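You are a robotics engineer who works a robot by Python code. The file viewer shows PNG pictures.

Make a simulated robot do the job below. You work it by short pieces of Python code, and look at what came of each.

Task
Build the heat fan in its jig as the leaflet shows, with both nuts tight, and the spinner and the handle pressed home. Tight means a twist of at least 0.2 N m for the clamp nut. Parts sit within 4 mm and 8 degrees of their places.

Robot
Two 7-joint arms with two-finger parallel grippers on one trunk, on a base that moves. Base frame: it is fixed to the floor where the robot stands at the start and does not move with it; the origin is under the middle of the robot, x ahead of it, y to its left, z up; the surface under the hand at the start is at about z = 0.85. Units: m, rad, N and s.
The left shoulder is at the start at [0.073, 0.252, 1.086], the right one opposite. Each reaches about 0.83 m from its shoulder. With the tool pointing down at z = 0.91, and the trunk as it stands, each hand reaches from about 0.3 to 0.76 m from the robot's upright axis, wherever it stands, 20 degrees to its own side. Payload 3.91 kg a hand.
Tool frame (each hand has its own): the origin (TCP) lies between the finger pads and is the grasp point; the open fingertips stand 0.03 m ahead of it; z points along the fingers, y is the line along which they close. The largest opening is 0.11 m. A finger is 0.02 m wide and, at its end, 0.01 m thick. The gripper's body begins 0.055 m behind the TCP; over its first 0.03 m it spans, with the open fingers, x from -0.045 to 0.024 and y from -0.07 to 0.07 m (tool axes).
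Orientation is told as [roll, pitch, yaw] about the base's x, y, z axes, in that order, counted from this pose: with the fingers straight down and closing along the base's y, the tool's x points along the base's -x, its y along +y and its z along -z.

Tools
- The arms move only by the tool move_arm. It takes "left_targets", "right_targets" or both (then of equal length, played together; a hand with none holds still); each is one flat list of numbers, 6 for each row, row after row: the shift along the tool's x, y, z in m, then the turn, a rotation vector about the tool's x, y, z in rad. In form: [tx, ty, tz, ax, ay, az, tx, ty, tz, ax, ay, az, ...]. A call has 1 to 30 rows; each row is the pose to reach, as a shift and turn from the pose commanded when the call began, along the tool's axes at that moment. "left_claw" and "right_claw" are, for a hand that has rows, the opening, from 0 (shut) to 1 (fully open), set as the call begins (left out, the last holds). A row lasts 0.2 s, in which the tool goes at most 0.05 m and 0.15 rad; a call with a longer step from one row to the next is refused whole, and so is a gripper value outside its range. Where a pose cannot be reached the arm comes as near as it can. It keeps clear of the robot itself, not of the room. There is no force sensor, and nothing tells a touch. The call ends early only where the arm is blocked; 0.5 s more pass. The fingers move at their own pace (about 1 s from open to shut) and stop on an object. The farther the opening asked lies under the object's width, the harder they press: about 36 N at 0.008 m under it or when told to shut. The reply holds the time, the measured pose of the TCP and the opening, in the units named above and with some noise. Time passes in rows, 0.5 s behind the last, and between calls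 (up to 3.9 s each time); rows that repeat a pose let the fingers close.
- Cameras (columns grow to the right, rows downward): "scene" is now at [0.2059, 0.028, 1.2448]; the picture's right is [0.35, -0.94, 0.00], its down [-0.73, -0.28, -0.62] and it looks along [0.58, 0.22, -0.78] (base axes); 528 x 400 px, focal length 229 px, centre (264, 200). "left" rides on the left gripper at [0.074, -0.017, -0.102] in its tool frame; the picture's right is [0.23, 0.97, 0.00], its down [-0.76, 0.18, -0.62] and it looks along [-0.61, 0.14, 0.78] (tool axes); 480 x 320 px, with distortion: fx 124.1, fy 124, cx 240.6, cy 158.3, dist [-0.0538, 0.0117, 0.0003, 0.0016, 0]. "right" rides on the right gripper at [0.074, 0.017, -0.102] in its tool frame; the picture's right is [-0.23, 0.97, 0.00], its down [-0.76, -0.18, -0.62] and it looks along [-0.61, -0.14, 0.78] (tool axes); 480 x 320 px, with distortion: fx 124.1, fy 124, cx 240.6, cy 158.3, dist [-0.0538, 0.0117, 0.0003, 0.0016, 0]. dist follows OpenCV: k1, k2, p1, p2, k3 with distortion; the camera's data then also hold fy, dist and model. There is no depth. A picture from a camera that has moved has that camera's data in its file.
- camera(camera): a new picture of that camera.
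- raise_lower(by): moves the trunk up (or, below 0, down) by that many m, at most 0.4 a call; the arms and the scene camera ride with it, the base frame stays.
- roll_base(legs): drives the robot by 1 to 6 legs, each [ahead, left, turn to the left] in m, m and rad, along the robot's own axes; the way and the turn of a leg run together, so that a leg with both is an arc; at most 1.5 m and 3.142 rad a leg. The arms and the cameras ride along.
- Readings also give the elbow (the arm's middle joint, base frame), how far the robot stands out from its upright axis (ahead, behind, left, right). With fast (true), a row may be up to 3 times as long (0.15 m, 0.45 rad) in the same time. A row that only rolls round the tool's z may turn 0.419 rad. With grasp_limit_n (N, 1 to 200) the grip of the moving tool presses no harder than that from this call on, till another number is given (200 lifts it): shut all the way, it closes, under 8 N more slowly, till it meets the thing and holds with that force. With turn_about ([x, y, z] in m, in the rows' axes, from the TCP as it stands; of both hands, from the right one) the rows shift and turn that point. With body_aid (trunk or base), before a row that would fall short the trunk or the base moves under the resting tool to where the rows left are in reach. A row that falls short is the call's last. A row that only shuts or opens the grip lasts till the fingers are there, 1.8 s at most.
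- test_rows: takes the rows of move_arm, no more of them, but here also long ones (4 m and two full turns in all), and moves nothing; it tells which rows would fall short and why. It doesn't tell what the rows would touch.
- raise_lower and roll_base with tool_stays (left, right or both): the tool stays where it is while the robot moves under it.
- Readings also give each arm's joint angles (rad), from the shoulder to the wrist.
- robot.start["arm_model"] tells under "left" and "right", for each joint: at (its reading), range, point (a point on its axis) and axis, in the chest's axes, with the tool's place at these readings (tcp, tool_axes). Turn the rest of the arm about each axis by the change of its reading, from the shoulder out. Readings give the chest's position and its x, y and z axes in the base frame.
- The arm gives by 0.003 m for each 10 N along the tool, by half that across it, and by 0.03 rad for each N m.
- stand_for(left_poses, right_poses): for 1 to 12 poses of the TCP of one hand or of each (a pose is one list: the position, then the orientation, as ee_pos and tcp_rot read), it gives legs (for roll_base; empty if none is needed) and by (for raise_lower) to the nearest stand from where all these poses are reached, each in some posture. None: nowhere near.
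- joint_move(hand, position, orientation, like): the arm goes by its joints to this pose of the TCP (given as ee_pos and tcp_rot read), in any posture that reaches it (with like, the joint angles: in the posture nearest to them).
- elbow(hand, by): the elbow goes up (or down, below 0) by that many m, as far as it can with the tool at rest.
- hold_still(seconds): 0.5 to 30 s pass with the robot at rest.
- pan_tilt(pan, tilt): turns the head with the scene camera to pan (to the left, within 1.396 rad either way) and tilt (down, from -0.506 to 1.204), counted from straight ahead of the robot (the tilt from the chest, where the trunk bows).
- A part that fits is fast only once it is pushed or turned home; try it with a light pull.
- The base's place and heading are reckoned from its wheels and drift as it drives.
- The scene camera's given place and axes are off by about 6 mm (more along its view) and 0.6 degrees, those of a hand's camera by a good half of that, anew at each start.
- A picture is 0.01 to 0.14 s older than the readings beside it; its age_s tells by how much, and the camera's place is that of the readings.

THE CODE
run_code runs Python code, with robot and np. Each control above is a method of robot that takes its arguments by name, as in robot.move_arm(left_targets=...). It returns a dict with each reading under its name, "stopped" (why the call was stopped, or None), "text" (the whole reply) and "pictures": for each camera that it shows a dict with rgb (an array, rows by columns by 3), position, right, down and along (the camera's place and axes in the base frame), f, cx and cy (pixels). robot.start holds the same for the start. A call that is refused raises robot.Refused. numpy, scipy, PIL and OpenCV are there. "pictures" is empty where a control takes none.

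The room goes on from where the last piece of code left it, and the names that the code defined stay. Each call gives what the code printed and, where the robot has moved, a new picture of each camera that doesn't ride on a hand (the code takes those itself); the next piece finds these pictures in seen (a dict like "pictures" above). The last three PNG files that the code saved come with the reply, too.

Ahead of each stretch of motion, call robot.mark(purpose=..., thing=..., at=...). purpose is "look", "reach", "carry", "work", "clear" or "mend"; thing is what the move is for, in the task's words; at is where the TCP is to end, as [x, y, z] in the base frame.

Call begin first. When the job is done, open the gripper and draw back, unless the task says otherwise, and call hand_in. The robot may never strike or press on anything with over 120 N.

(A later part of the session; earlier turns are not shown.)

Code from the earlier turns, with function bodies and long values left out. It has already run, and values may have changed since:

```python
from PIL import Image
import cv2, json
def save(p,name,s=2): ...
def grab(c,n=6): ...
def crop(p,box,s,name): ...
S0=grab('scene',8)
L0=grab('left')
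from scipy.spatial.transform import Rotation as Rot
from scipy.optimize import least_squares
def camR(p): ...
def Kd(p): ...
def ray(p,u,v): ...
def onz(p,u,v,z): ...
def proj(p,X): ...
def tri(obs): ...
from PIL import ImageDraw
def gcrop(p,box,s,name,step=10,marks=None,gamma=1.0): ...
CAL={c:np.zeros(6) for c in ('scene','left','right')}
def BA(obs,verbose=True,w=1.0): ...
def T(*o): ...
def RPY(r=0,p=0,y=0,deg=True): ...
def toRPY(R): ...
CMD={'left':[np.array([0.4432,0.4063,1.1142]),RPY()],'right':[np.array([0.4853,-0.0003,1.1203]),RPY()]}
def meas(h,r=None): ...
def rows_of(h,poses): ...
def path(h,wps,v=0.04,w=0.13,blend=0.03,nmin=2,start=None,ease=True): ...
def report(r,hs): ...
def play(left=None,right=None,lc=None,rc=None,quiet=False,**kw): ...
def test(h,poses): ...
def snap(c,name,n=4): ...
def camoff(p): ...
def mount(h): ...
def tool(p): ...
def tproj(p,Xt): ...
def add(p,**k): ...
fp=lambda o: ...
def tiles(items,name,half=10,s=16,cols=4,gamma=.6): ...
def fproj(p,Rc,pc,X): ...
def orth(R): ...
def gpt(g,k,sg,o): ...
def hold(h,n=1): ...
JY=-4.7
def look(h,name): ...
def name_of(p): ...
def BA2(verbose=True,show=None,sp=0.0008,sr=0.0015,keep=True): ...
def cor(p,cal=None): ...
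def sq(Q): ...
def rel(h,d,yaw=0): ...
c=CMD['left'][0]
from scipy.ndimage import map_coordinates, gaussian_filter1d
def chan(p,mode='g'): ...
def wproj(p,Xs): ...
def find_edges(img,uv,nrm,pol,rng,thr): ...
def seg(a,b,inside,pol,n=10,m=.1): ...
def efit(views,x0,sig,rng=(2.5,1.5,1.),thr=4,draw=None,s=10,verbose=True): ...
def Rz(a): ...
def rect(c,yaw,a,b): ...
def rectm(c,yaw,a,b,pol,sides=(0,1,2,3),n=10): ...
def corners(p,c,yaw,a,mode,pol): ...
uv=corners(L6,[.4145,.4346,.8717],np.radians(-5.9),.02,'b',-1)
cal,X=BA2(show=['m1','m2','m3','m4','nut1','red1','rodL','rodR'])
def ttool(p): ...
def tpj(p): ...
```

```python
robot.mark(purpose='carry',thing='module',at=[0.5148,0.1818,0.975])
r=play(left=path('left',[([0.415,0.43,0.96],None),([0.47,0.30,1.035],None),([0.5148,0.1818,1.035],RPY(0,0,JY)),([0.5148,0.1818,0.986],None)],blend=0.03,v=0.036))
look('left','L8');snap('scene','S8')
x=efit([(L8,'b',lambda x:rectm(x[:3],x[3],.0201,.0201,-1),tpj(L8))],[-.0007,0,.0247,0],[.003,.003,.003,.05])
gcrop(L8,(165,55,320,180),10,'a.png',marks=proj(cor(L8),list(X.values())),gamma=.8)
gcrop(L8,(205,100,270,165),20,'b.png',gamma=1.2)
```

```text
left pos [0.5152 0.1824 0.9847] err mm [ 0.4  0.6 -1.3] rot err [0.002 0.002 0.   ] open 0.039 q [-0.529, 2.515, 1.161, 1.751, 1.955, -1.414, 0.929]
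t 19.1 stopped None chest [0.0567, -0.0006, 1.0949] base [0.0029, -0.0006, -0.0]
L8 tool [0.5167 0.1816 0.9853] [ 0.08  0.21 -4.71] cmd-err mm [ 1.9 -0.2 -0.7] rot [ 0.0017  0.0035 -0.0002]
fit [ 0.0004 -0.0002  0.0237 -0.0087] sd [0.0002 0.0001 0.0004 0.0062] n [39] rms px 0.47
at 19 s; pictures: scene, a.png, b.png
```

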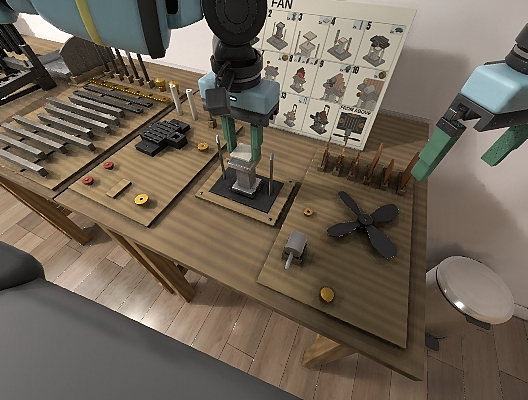

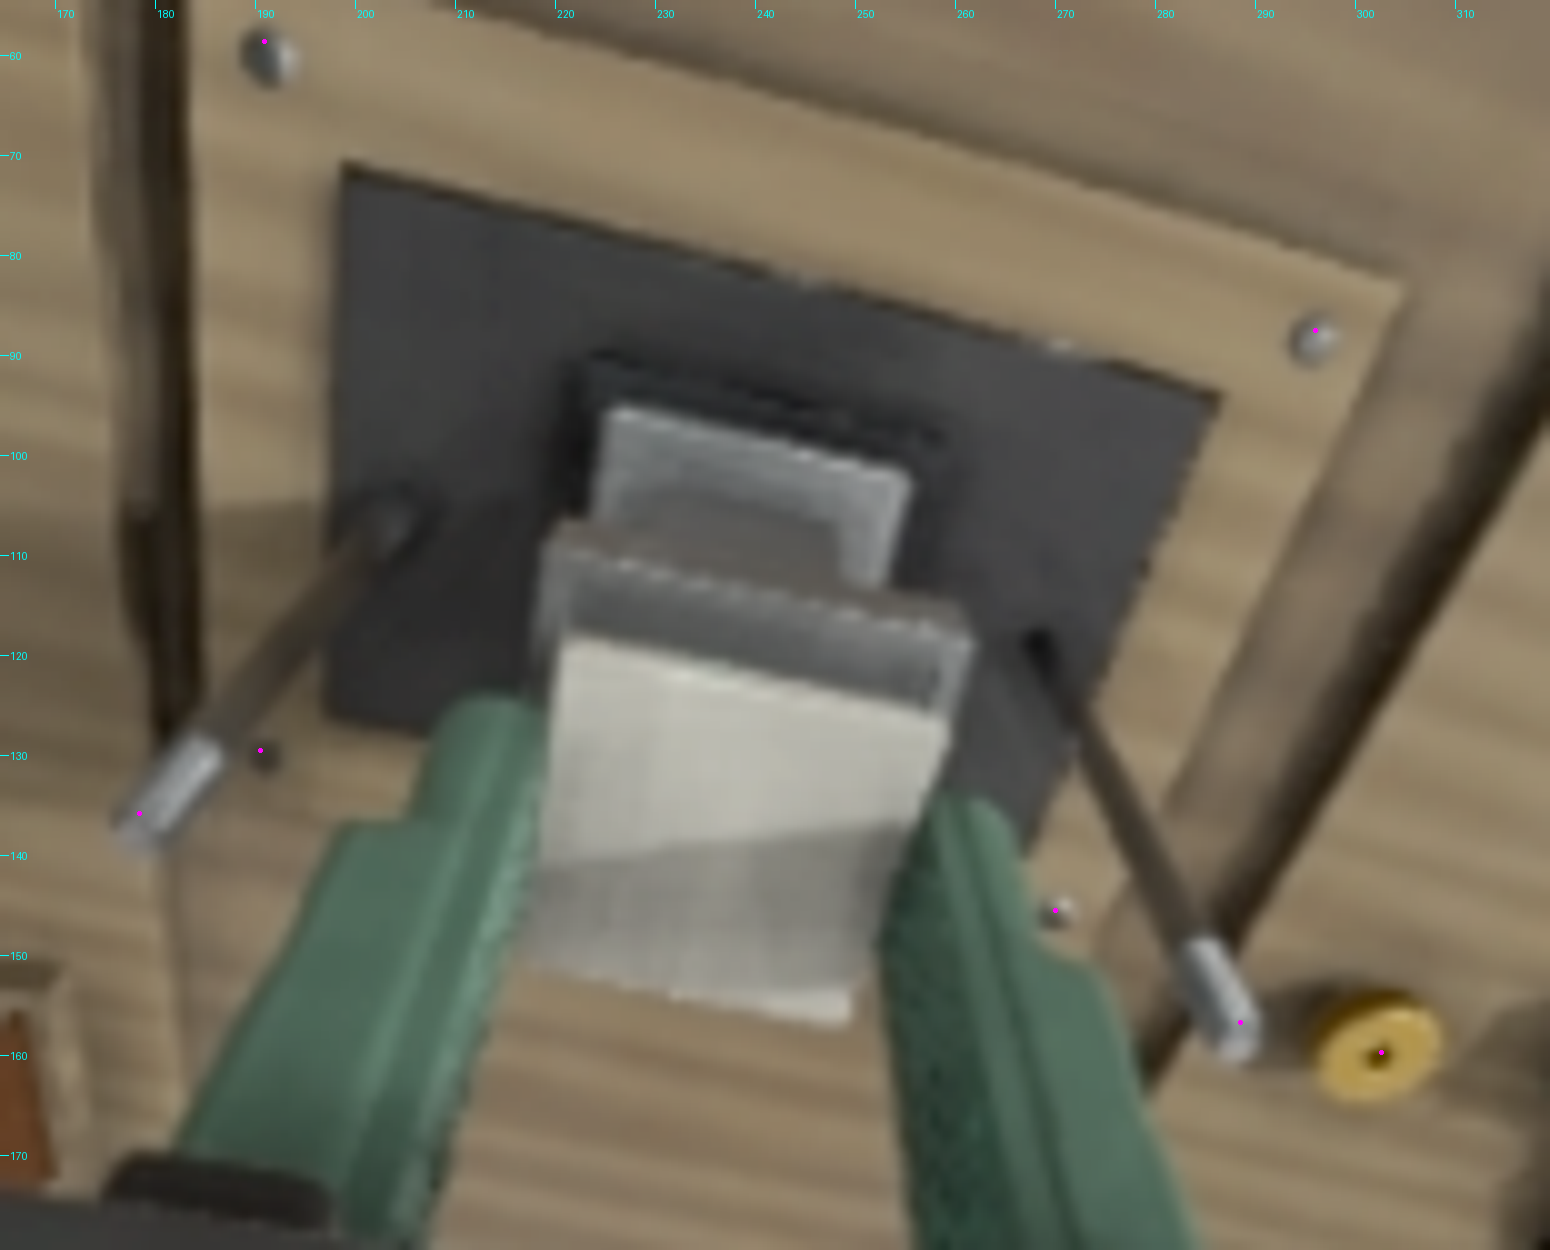

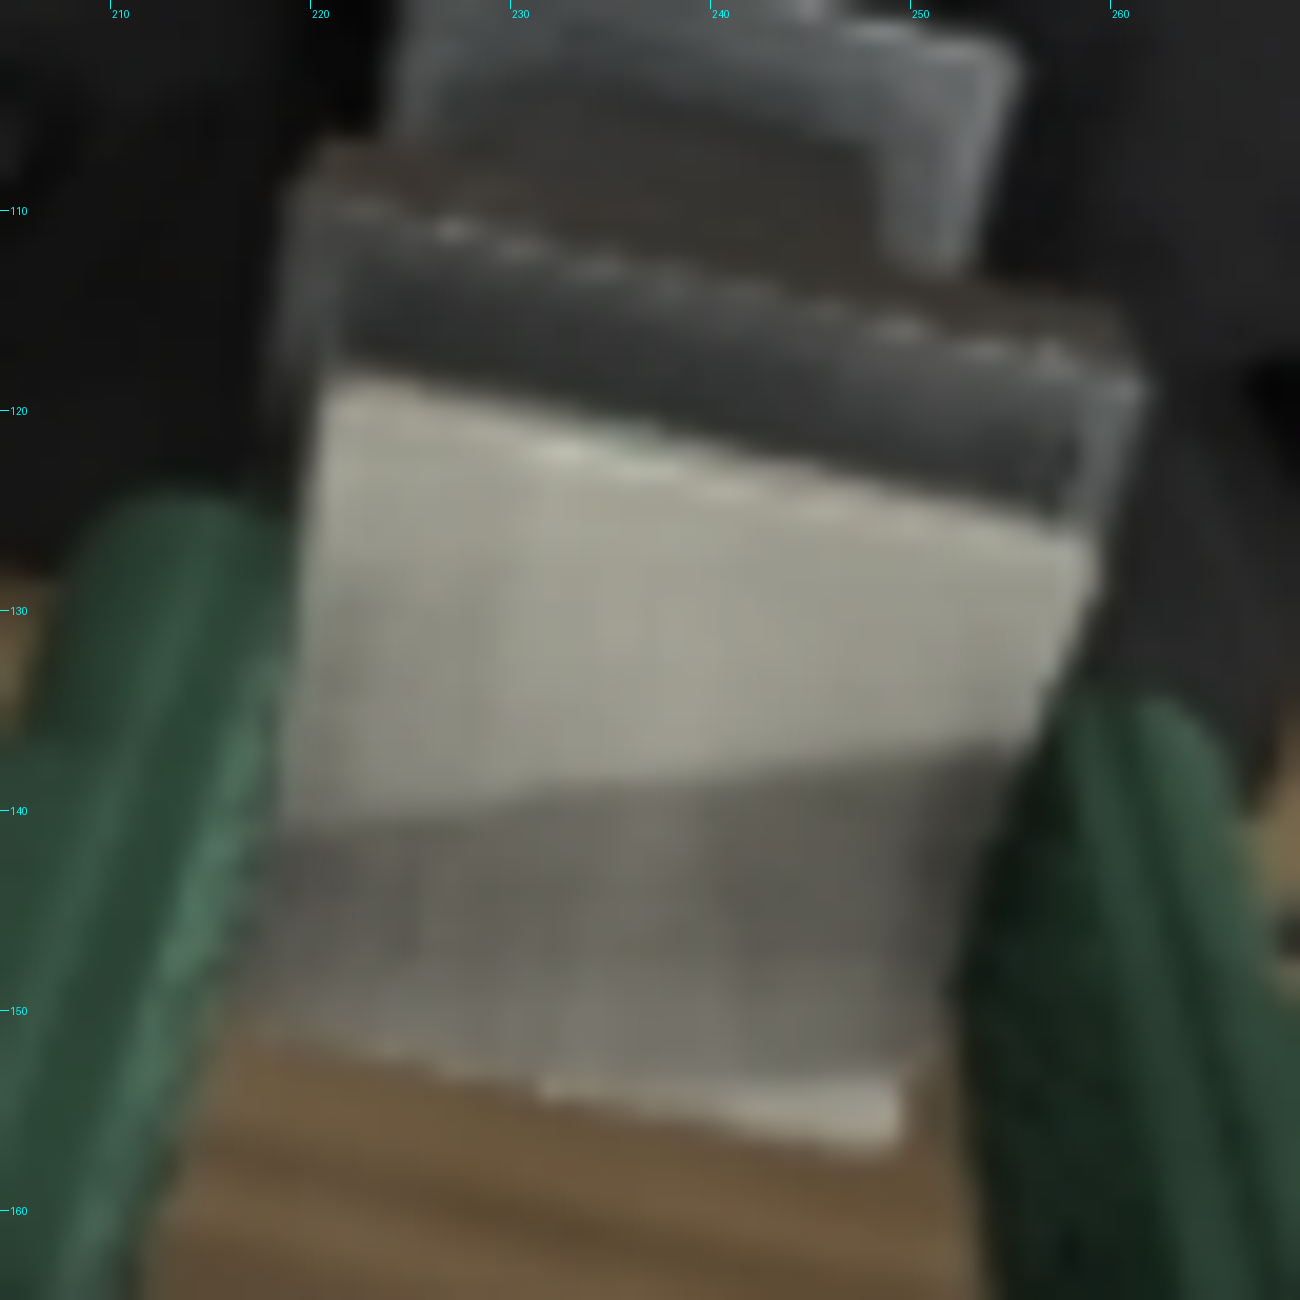

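```python
def pnp(p,pts,sp=.001,sr=.0015,store=True):
    R=orth(camR(p)); Xs=np.array([X[k] for k in pts]); uv=np.array(list(pts.values()))
    def res(e):
        c=CAL[p['cam']]+e; return fproj(p,R@Rot.from_rotvec(c[3:]).as_matrix(),np.array(p['position'])+R@c[:3],Xs)-uv
    s=least_squares(lambda e:np.r_[res(e).ravel()/.25,e/np.r_[[sp]*3,[sr]*3]],np.zeros(6),x_scale=1e-3,loss='soft_l1',f_scale=2)
    p['e']=s.x; print(name_of(p),'shift',np.round(R@s.x[:3]*1e3,1),np.round(R@s.x[3:],4),{k:tuple(np.round(a,1).tolist()) for k,a in zip(pts,res(s.x))})
    if store: add(p,**pts)
    if p['cam']!='scene': a,b=ttool(p); print('  true tool',a,np.round(np.degrees(toRPY(b)),2),'minus cmd',np.round((a-p['cmd'][p['cam']][0])*1e3,1))
pnp(L8,dict(FR=(191.5,60.3),FL=(295.9,88.4),BR=(190.7,130),BL=(270.2,145.8),nut2=(302.4,160.2),rodR=(178.3,137.5),rodL=(288.3,158.3)))
pnp(S6,dict(),store=False) if False else None
for z in (.943,.944,.945):
    a=onz(cor(L8),218.5,109.2,z);b=onz(cor(L8),262,118.3,z); d=b-a; n=np.array([d[1],-d[0],0]);print(z,(a+b)/2+n/np.linalg.norm(n)*.024,np.linalg.norm(d),np.degrees(np.arctan2(-d[0],d[1])))
    a=onz(cor(L5),213.5,122.5,z);b=onz(cor(L5),266.6,133.3,z); d=b-a; n=np.array([d[1],-d[0],0]);print('  L5',(a+b)/2+n/np.linalg.norm(n)*.024,np.linalg.norm(d),np.degrees(np.arctan2(-d[0],d[1])))
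print((X['rodL']+X['rodR'])/2, np.mean([X[k] for k in('FL','FR','BL','BR')],0), np.mean([X[k] for k in('c1','c2','c3','c4')],0))
a,b=ttool(L8); print('module centre',a+b@[-.0007,-.0002,.0247])
```

```text
L8 shift [-1.5  0.  -0.4] [-0.0007 -0.0004 -0.0004] {'FR': (-0.4, -0.3), 'FL': (0.0, 0.1), 'BR': (-0.1, 0.3), 'BL': (-0.2, 0.4), 'nut2': (0.2, 0.2), 'rodR': (0.3, -0.1), 'rodL': (-0.0, -0.3)}
  true tool [0.5152 0.1815 0.9849] [ 0.04  0.18 -4.74] minus cmd [ 0.4 -0.3 -1.1]
0.943 [0.5163 0.181  0.943 ] 0.04897918164819659 -3.458906895775435
  L5 [0.5174 0.1806 0.943 ] 0.04925155392870215 -3.6530840155058826
0.944 [0.5159 0.181  0.944 ] 0.04862055680021137 -3.4589068957754106
  L5 [0.5169 0.1806 0.944 ] 0.04877998014834285 -3.6530840155059106
0.945 [0.5156 0.1809 0.945 ] 0.04826193195222614 -3.4589068957754536
  L5 [0.5165 0.1805 0.945 ] 0.04830840636798361 -3.6530840155058684
[0.5156 0.182  0.9768] [0.5154 0.1817 0.8609] [0.4813 0.4577 0.941 ]
module centre [0.5158 0.1813 0.9602]
at 19 s; pictures: none, as the robot has not moved
```

```python
r=play(left=path('left',[rel('left',[0,-.0004,-.0118],0.2)],v=0.005))
look('left','L9')
gcrop(L9,(165,55,320,180),10,'a.png',marks=proj(cor(L9),list(X.values())),gamma=.8)
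gcrop(L9,(205,100,270,165),20,'b.png',gamma=1.0)
```

```text
left pos [0.5131 0.1817 0.9742] err mm [-1.7  0.3  0. ] rot err [-0.001  0.    -0.002] open 0.039 q [-0.541, 2.512, 1.148, 1.765, 1.939, -1.391, 0.935]
t 20.4 stopped None chest [0.0567, -0.0005, 1.0949] base [0.0029, -0.0006, -0.0]
L9 tool [0.5143 0.1832 0.9744] [ 0.08  0.14 -4.68] cmd-err mm [-0.5  1.8  0.2] rot [ 0.0016  0.0023 -0.0031]
at 20 s; pictures: scene, a.png, b.png
```

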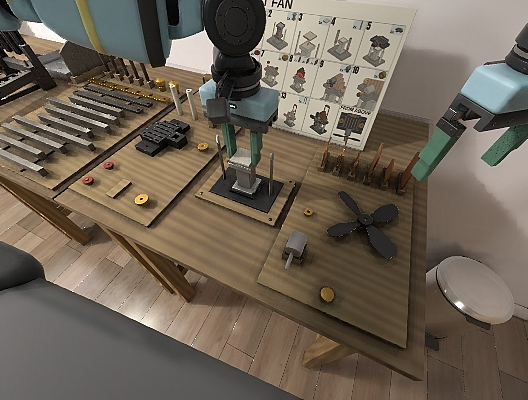

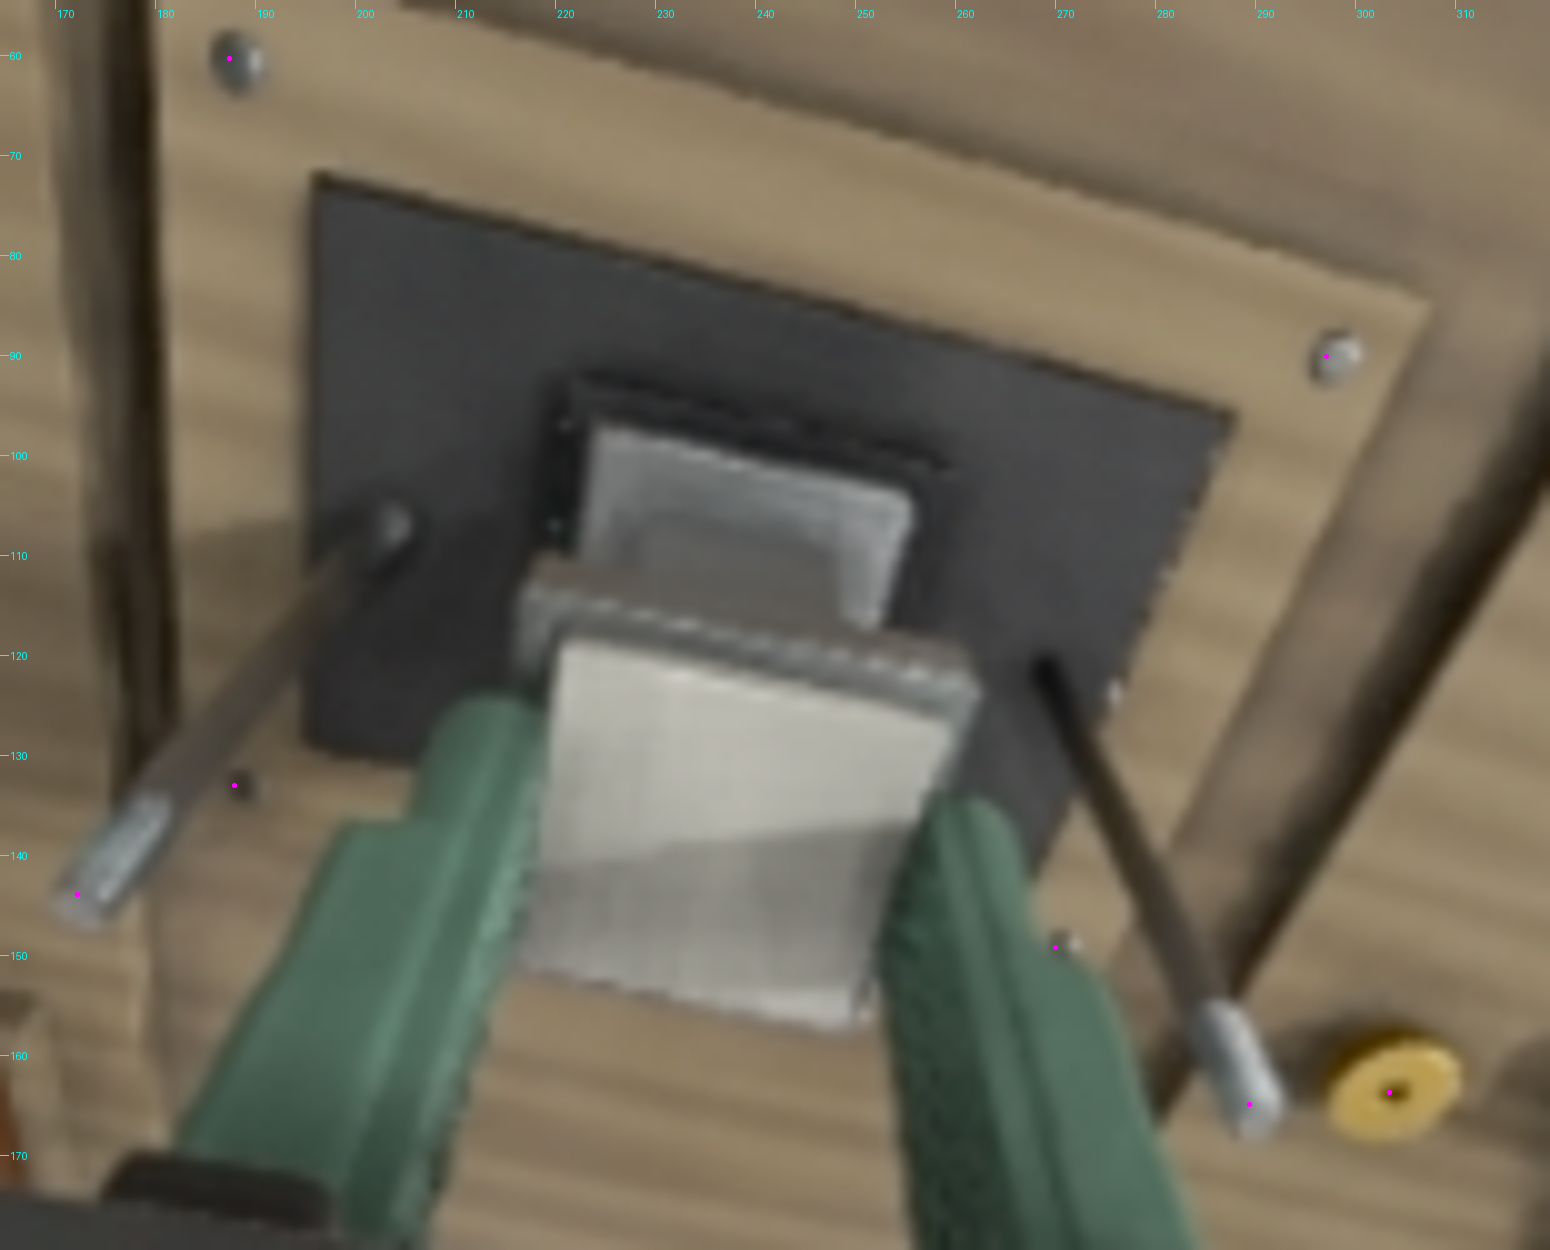

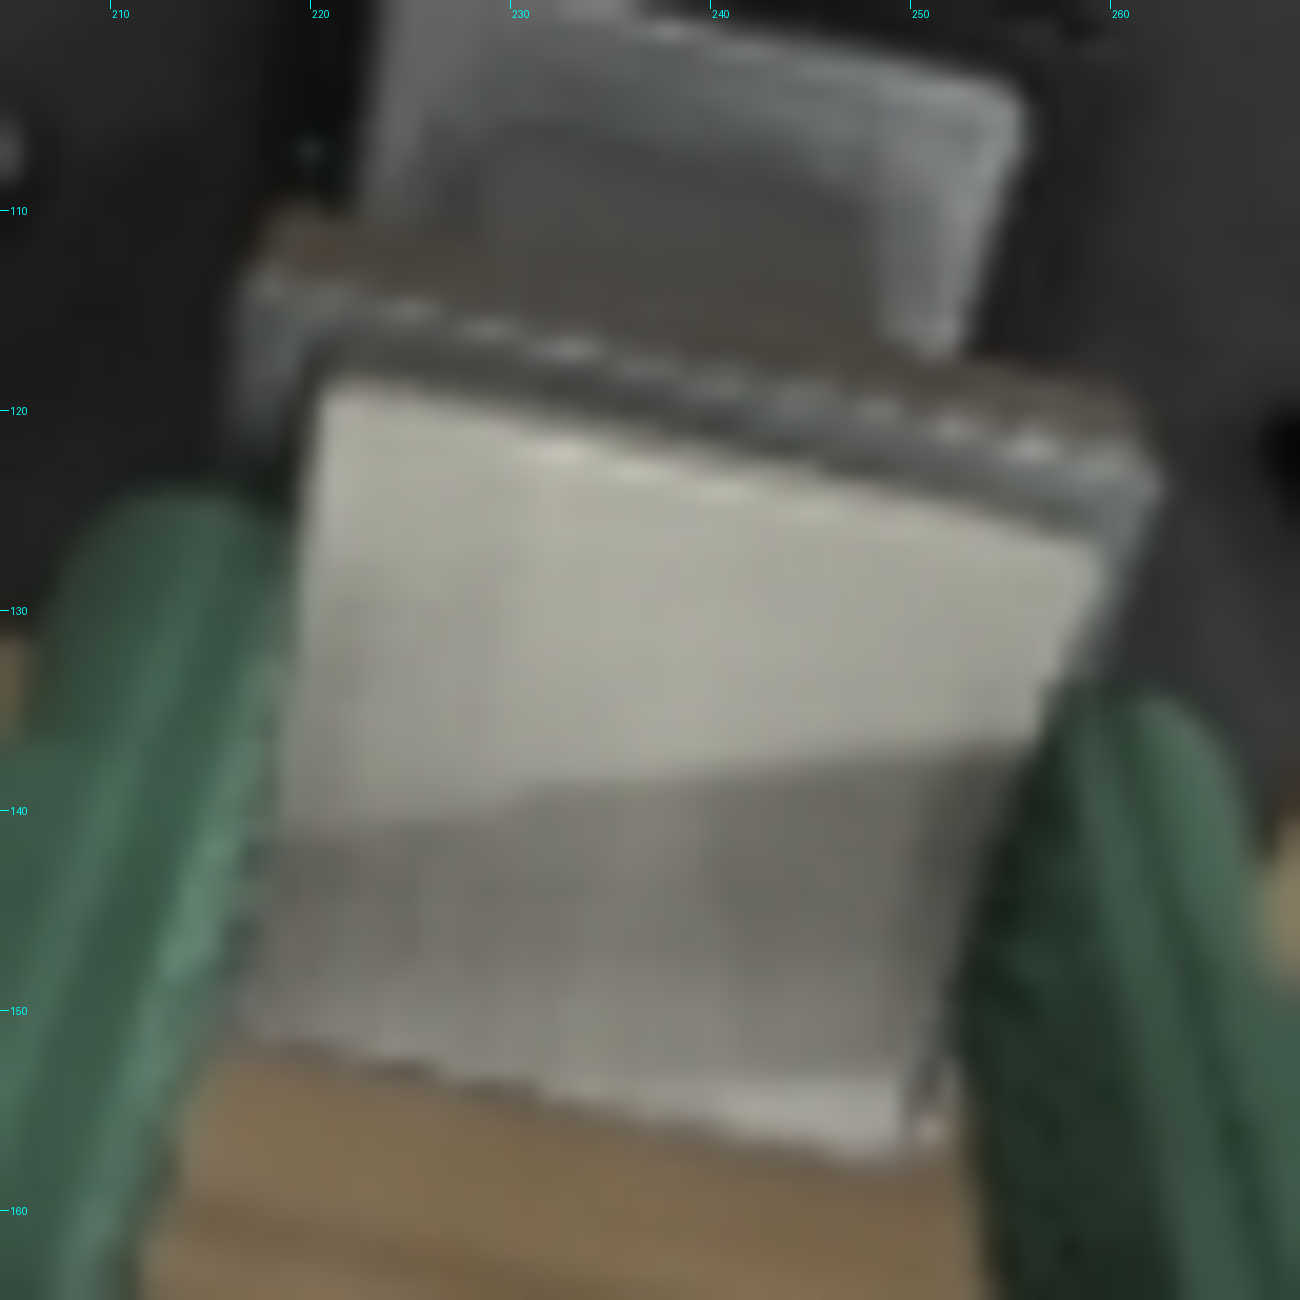

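```python
pnp(L9,dict(FR=(188.2,60.9),FL=(298,90.1),BR=(188.8,133),BL=(270.9,148.9),nut2=(304,163.8),rodR=(172.3,145),rodL=(289.7,166)))
for z in (.944,.945):
    a=onz(cor(L9),216.4,113,z);b=onz(cor(L9),262.7,122.9,z); d=b-a; n=np.array([d[1],-d[0],0]);print(z,(a+b)/2+n/np.linalg.norm(n)*.024,np.linalg.norm(d),np.degrees(np.arctan2(-d[0],d[1])))
a,b=ttool(L9); print('module centre',a+b@[-.0007,-.0002,.0247])
```

```text
L9 shift [-0.6 -0.  -0.7] [-0.0032 -0.0022 -0.0022] {'FR': (-0.4, -0.2), 'FL': (-0.2, 0.3), 'BR': (-0.4, 0.3), 'BL': (-0.4, 0.6), 'nut2': (0.1, 0.2), 'rodR': (0.4, -0.2), 'rodL': (0.3, -0.3)}
  true tool [0.5139 0.1827 0.9739] [-0.09 -0.   -4.8 ] minus cmd [-0.9  1.3 -0.3]
0.944 [0.5154 0.1813 0.944 ] 0.04854826029535905 -3.9779746062202954
0.945 [0.515  0.1813 0.945 ] 0.048157817417736545 -3.977974606220285
module centre [0.5146 0.1824 0.9492]
at 20 s; pictures: none, as the robot has not moved
```

```python
def backz(p,uv,z):
    q=cor(p); K,d=Kd(p); n=cv2.undistortPointsIter(np.array(uv,float).reshape(-1,1,2),K,d,None,None,(3,30,1e-9))[:,0]
    w=np.c_[n,np.ones(len(n))]@camR(q).T; return q['position']+w*((z-q['position'][2])/w[:,2])[:,None]
def hp(p):
    g=np.log(p['rgb'].astype(np.float32).mean(2)+15); return cv2.GaussianBlur(g,(0,0),.8)-cv2.GaussianBlur(g,(0,0),4)
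def track(pn,pr,z=.8605,mask=None,quiet=False):
    """pose of picture pn from picture pr by aligning the table top (small moves)"""
    H,W=pr['rgb'].shape[:2]; vv,uu=np.mgrid[6:H-6,6:W-6]; uv=np.c_[uu.ravel(),vv.ravel()].astype(float)
    A=hp(pr);B=hp(pn); gy,gx=np.gradient(A); gm=np.hypot(gx,gy)[vv,uu].ravel()
    keep=gm>.006
    if pr['cam']!='scene':
        keep&=uv[:,1]<170
        for q in (pr,pn):
            a=q['rgb'].astype(int); gr=((a[...,1]-a[...,0])>4).astype(np.uint8); keep&=cv2.dilate(gr,np.ones((15,15)))[vv,uu].ravel()==0
        keep&=~((np.abs(uv[:,0]-238)<32)&(uv[:,1]>90))
    uv=uv[keep]; Xs=backz(pr,uv,z); ok=(Xs[:,0]>.36)&(Xs[:,0]<.74)&(Xs[:,1]>-.15)&(Xs[:,1]<.55)&(np.linalg.norm(Xs-cor(pr)['position'],axis=1)<.45)
    if mask is not None: ok&=mask(Xs,uv)
    uv=uv[ok];Xs=Xs[ok]; a0=A[uv[:,1].astype(int),uv[:,0].astype(int)]; R=orth(camR(pn))
    def res(e):
        c=CAL[pn['cam']]+e; w=fproj(pn,R@Rot.from_rotvec(c[3:]).as_matrix(),np.array(pn['position'])+R@c[:3],Xs)
        return (map_coordinates(B,[w[:,1],w[:,0]],order=1,mode='nearest')-a0)/.015
    s=least_squares(lambda e:np.r_[res(e*1e-3),e/np.r_[[1.]*3,[2.]*3]],np.zeros(6),loss='cauchy',f_scale=1,diff_step=None,x_scale=1.,method='trf',jac='3-point',max_nfev=40)
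    pn['e']=s.x*1e-3
    if not quiet and pn['cam']!='scene':
        a,b=ttool(pn);a0_,b0=ttool(pr); print(name_of(pn),'true tool',a,np.round(np.degrees(toRPY(b)),2),'moved mm',np.round((a-a0_)*1e3,2),'minus cmd',np.round((a-pn['cmd'][pn['cam']][0])*1e3,1),'n',len(uv),'med %.2f'%np.median(np.abs(s.fun)))
e9=L9['e'].copy(); track(L9,L8); L9['e']=e9
r=play(left=[rel('left',[.0005,-.0011,-.0003])])
look('left','L10'); track(L10,L9)
gcrop(L10,(205,100,270,165),20,'b.png',gamma=1.0)
```

```text
L9 true tool [0.5143 0.1825 0.9736] [-0.03  0.19 -4.65] moved mm [ -0.9    1.01 -11.35] minus cmd [-0.5  1.1 -0.6] n 46841 med 0.51
left pos [0.5145 0.1818 0.9731] err mm [-0.8  1.5 -0.8] rot err [ 0.     0.003 -0.003] open 0.039 q [-0.541, 2.515, 1.148, 1.763, 1.939, -1.391, 0.935]
t 20.8 stopped None chest [0.0565, -0.0004, 1.0949] base [0.0029, -0.0006, -0.0]
L10 tool [0.514  0.1818 0.9736] [-0.08  0.24 -4.54] cmd-err mm [-1.3  1.5 -0.3] rot [-0.0011  0.0043 -0.0008]
L10 true tool [0.514  0.1824 0.9739] [-0.04  0.02 -4.81] moved mm [ 0.13 -0.3   0.06] minus cmd [-1.3  2.1  0. ] n 47314 med 0.18
at 21 s; pictures: scene, b.png
```

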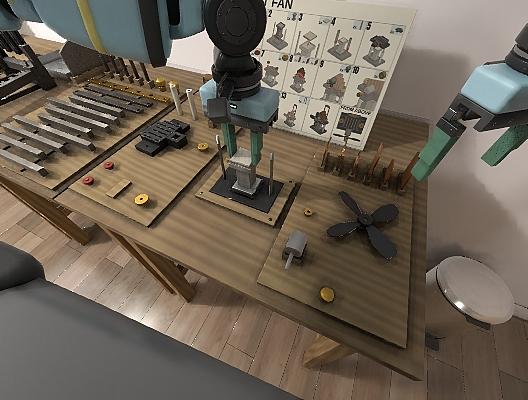

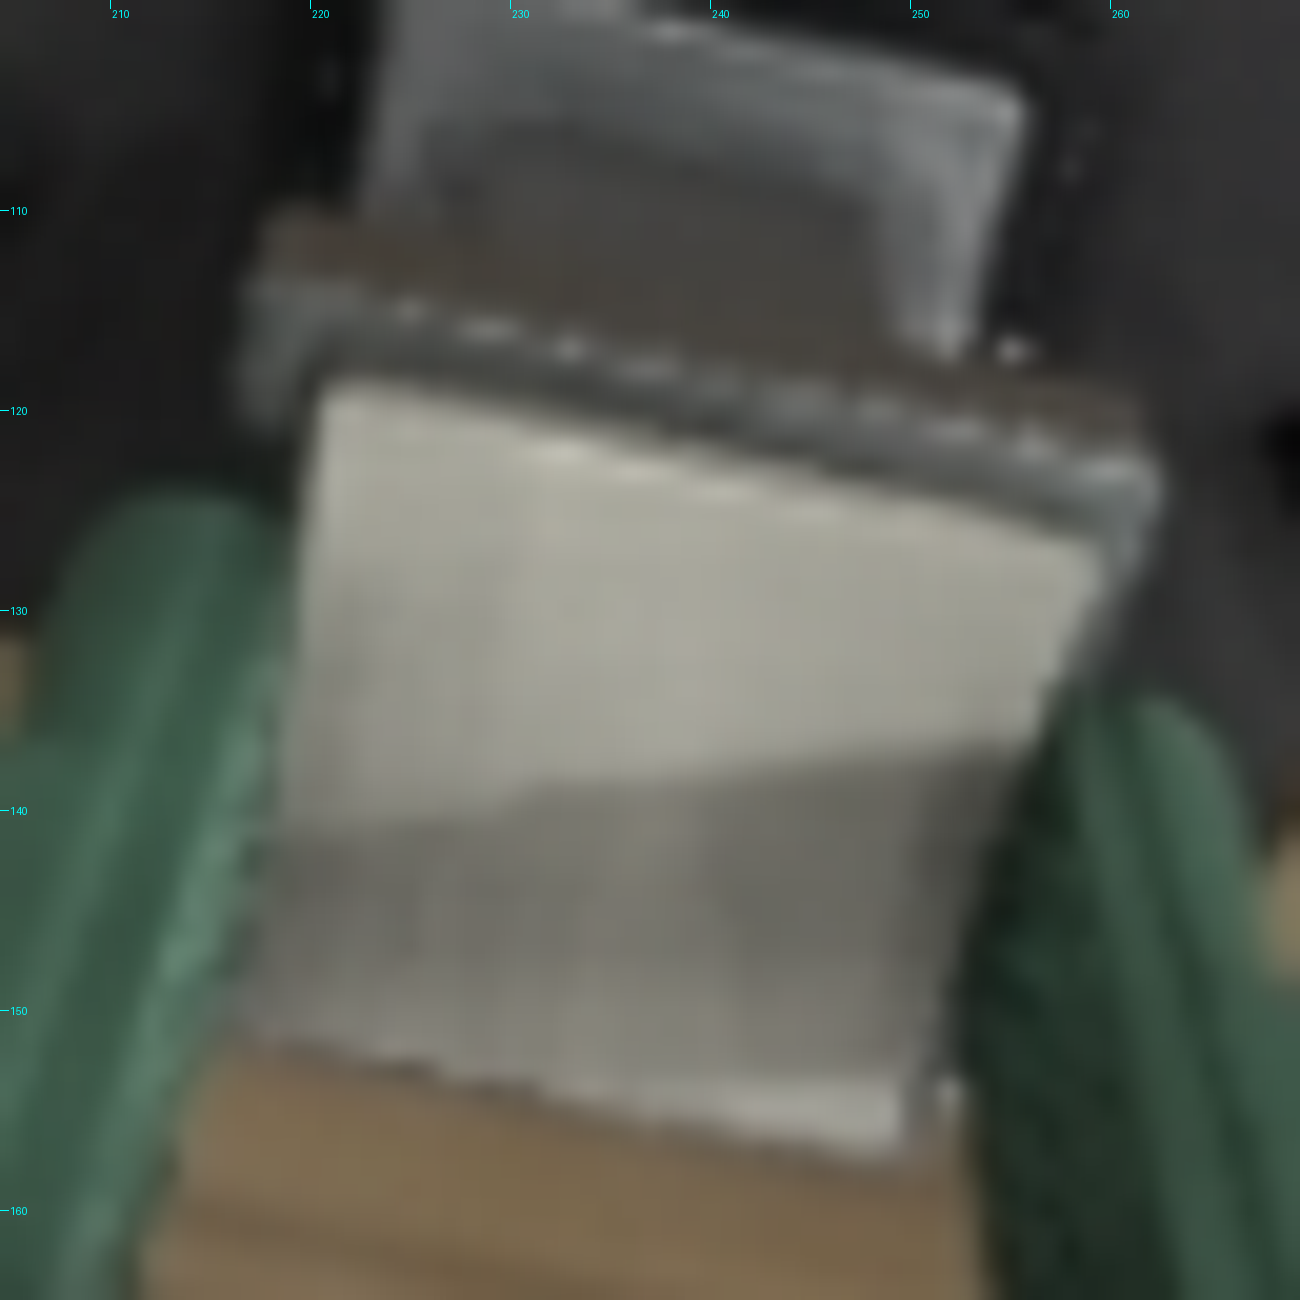

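```python
r=play(left=[rel('left',[.0006,-.0011,.0002])])
look('left','L11'); track(L11,L9)
gcrop(L11,(205,100,270,165),20,'b.png',gamma=1.0)
```

```text
left pos [0.5141 0.1788 0.9738] err mm [-1.8 -0.4 -0.3] rot err [ 0.002  0.003 -0.003] open 0.039 q [-0.543, 2.519, 1.148, 1.759, 1.941, -1.391, 0.937]
t 21.3 stopped None chest [0.0565, -0.0005, 1.0949] base [0.0029, -0.0006, -0.0]
L11 tool [0.5142 0.1791 0.9746] [ 0.04  0.17 -4.65] cmd-err mm [-1.7 -0.1  0.5] rot [ 0.001   0.003  -0.0026]
L11 true tool [0.5144 0.1809 0.974 ] [-0.02  0.03 -4.83] moved mm [ 0.47 -1.78  0.08] minus cmd [-1.5  1.7 -0.1] n 47310 med 0.29
at 21 s; pictures: scene, b.png
```

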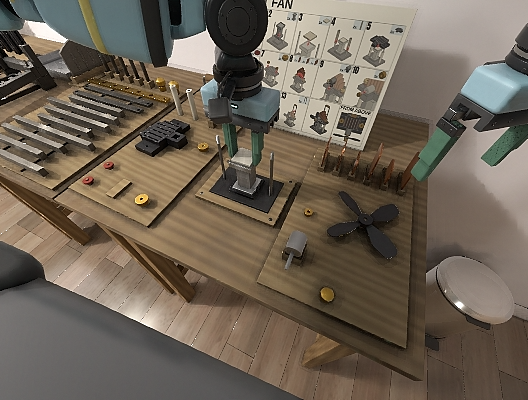

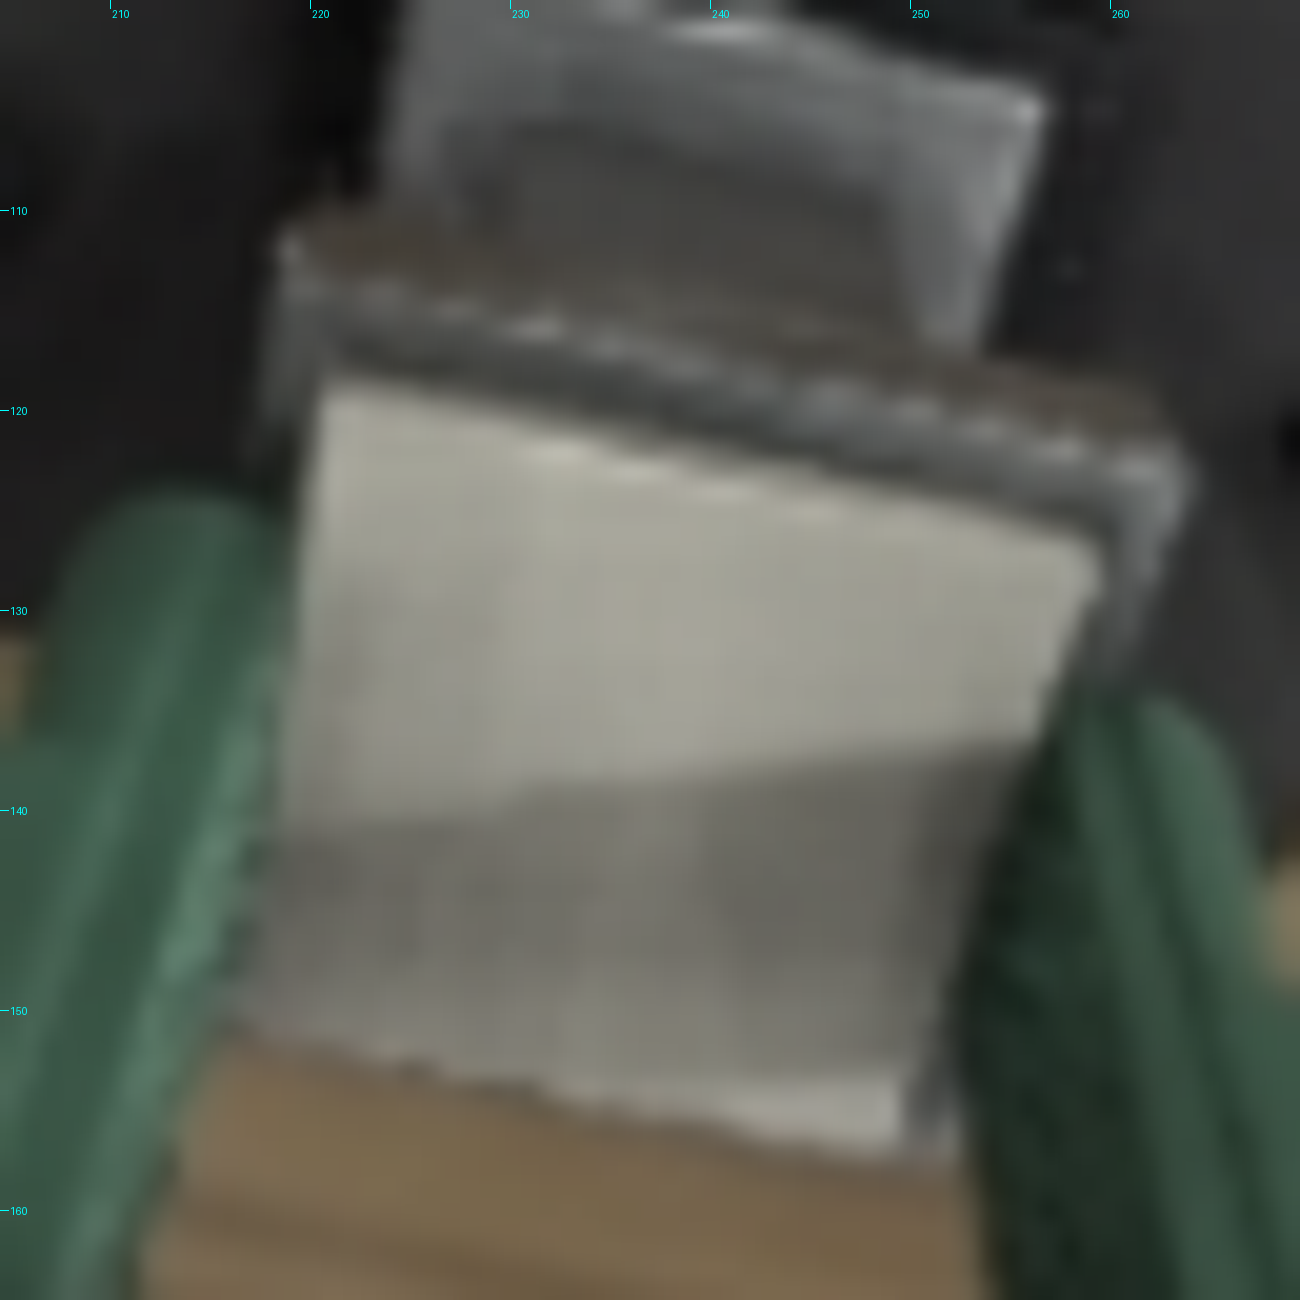

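```python
robot.mark(purpose='clear',thing='module',at=[0.5144,0.181,0.974])
r=play(left=hold('left'),lc=0.048)
look('left','L12'); track(L12,L9); snap('scene','S12')
gcrop(L12,(205,100,270,165),20,'a.png',gamma=1.0)
gcrop(S12,(215,130,280,190),20,'b.png',gamma=1.0)
```

```text
left pos [0.514  0.1786 0.9737] err mm [-1.9 -0.6 -0.4] rot err [ 0.002  0.001 -0.003] open 0.0481 q [-0.541, 2.519, 1.148, 1.761, 1.939, -1.391, 0.939]
t 21.9 stopped None chest [0.0566, -0.0006, 1.0949] base [0.0029, -0.0006, -0.0]
L12 tool [0.514  0.1789 0.9745] [ 0.06  0.12 -4.66] cmd-err mm [-1.9 -0.3  0.4] rot [ 0.0012  0.002  -0.0028]
L12 true tool [0.5143 0.1804 0.9739] [-0.02 -0.04 -4.84] moved mm [ 0.37 -2.29  0.01] minus cmd [-1.6  1.2 -0.2] n 46649 med 0.33
at 22 s; pictures: scene, a.png, b.png
```

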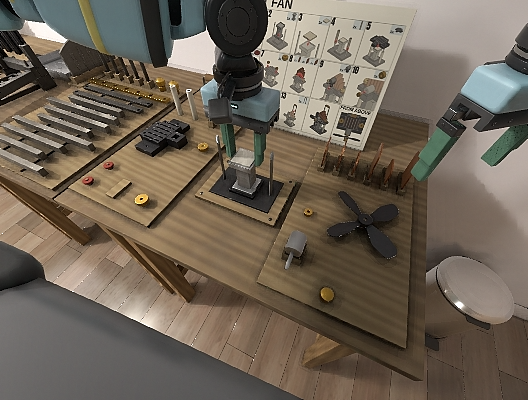

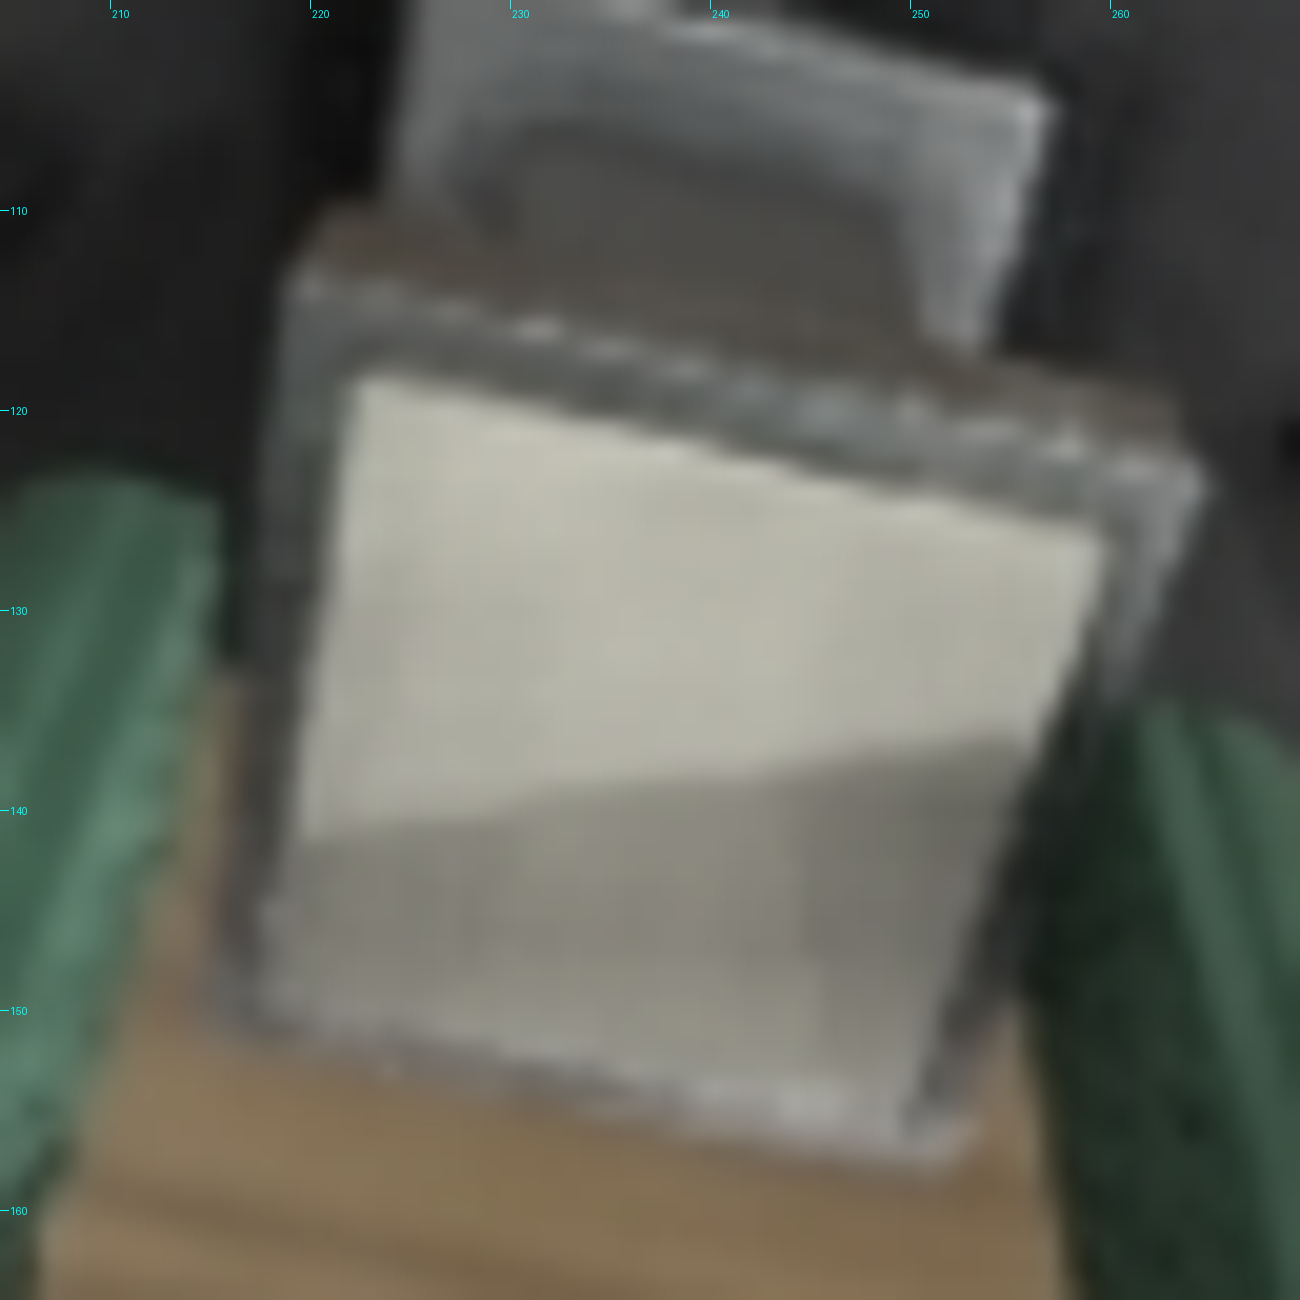

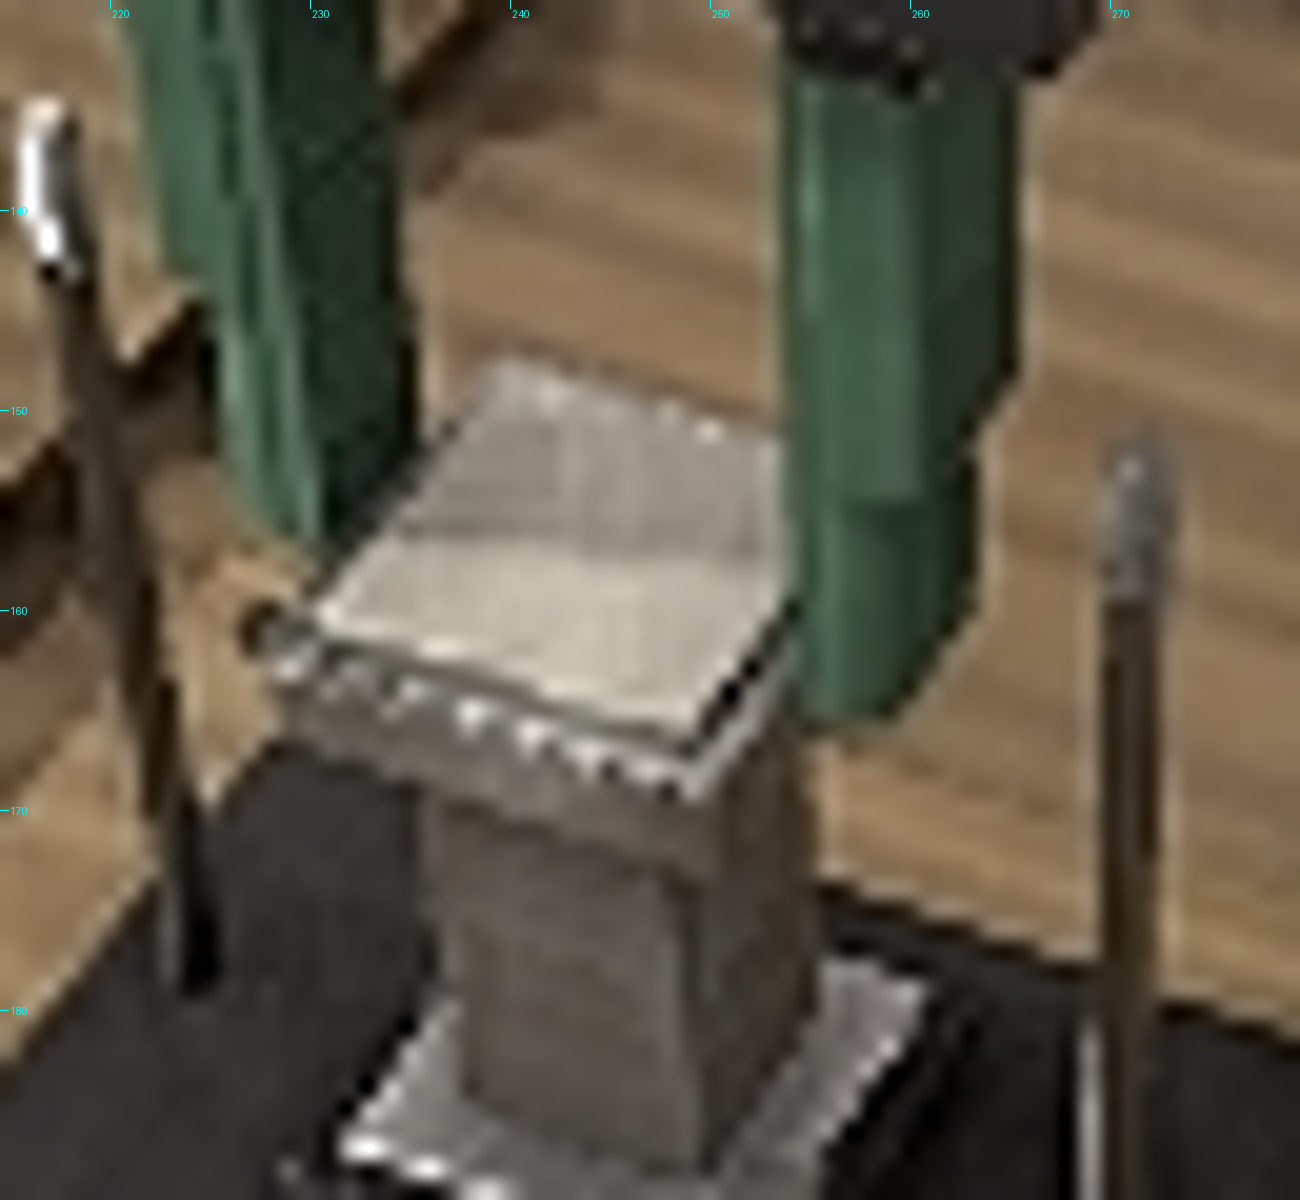

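```python
def rect6(x,a,b,pol,n=10,sides=(0,1,2,3)):
    Q=np.array([[-a,-b,0],[-a,b,0],[a,b,0],[a,-b,0]])@Rot.from_euler('xyz',x[3:6]).as_matrix().T+x[:3]
    return np.vstack([seg(Q[i],Q[(i+1)%4],x[:3],pol,n) for i in sides])
S12['e']=np.zeros(6); track(S12,S0)
print(S12['e'])
x=efit([(L12,'g',lambda x:rect6(x,.0201,.0201,-1))],[.5152,.181,.947,0,0,np.radians(JY)],[.003,.003,.003,.05,.05,.05],rng=(1.5,1,1),thr=3)
x=efit([(L11,'g',lambda x:rect6(x,.0201,.0201,-1))],[.5152,.181,.949,0,0,np.radians(JY)],[.003,.003,.003,.05,.05,.05],rng=(1.5,1,1),thr=3)
x=efit([(p,'g',lambda x:rect6(x,.0201,.0201,-1)) for p in(L12,S12)],[.5152,.181,.947,0,0,np.radians(JY)],[.003,.003,.003,.05,.05,.05],rng=(1.,.8,.8),thr=3,draw='a.png')
gcrop(S12,(150,70,240,135),16,'b.png',gamma=.8)
```

```text
[ 0.0001 -0.0005 -0.     -0.0008  0.      0.0004]
fit [ 0.5155  0.1812  0.9458 -0.0116 -0.0116 -0.0942] sd [0.0003 0.0001 0.0005 0.0187 0.0104 0.006 ] n [38] rms px 0.14
fit [ 0.5156  0.1807  0.9476  0.0159 -0.0544 -0.0737] sd [0.0003 0.0001 0.0005 0.0198 0.0113 0.0074] n [40] rms px 0.25
fit [ 0.5152  0.1811  0.9468 -0.0278 -0.011  -0.0968] sd [0.0001 0.0001 0.0002 0.0086 0.007  0.0051] n [38, 37] rms px 0.25
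at 22 s; pictures: a.png, b.png
```

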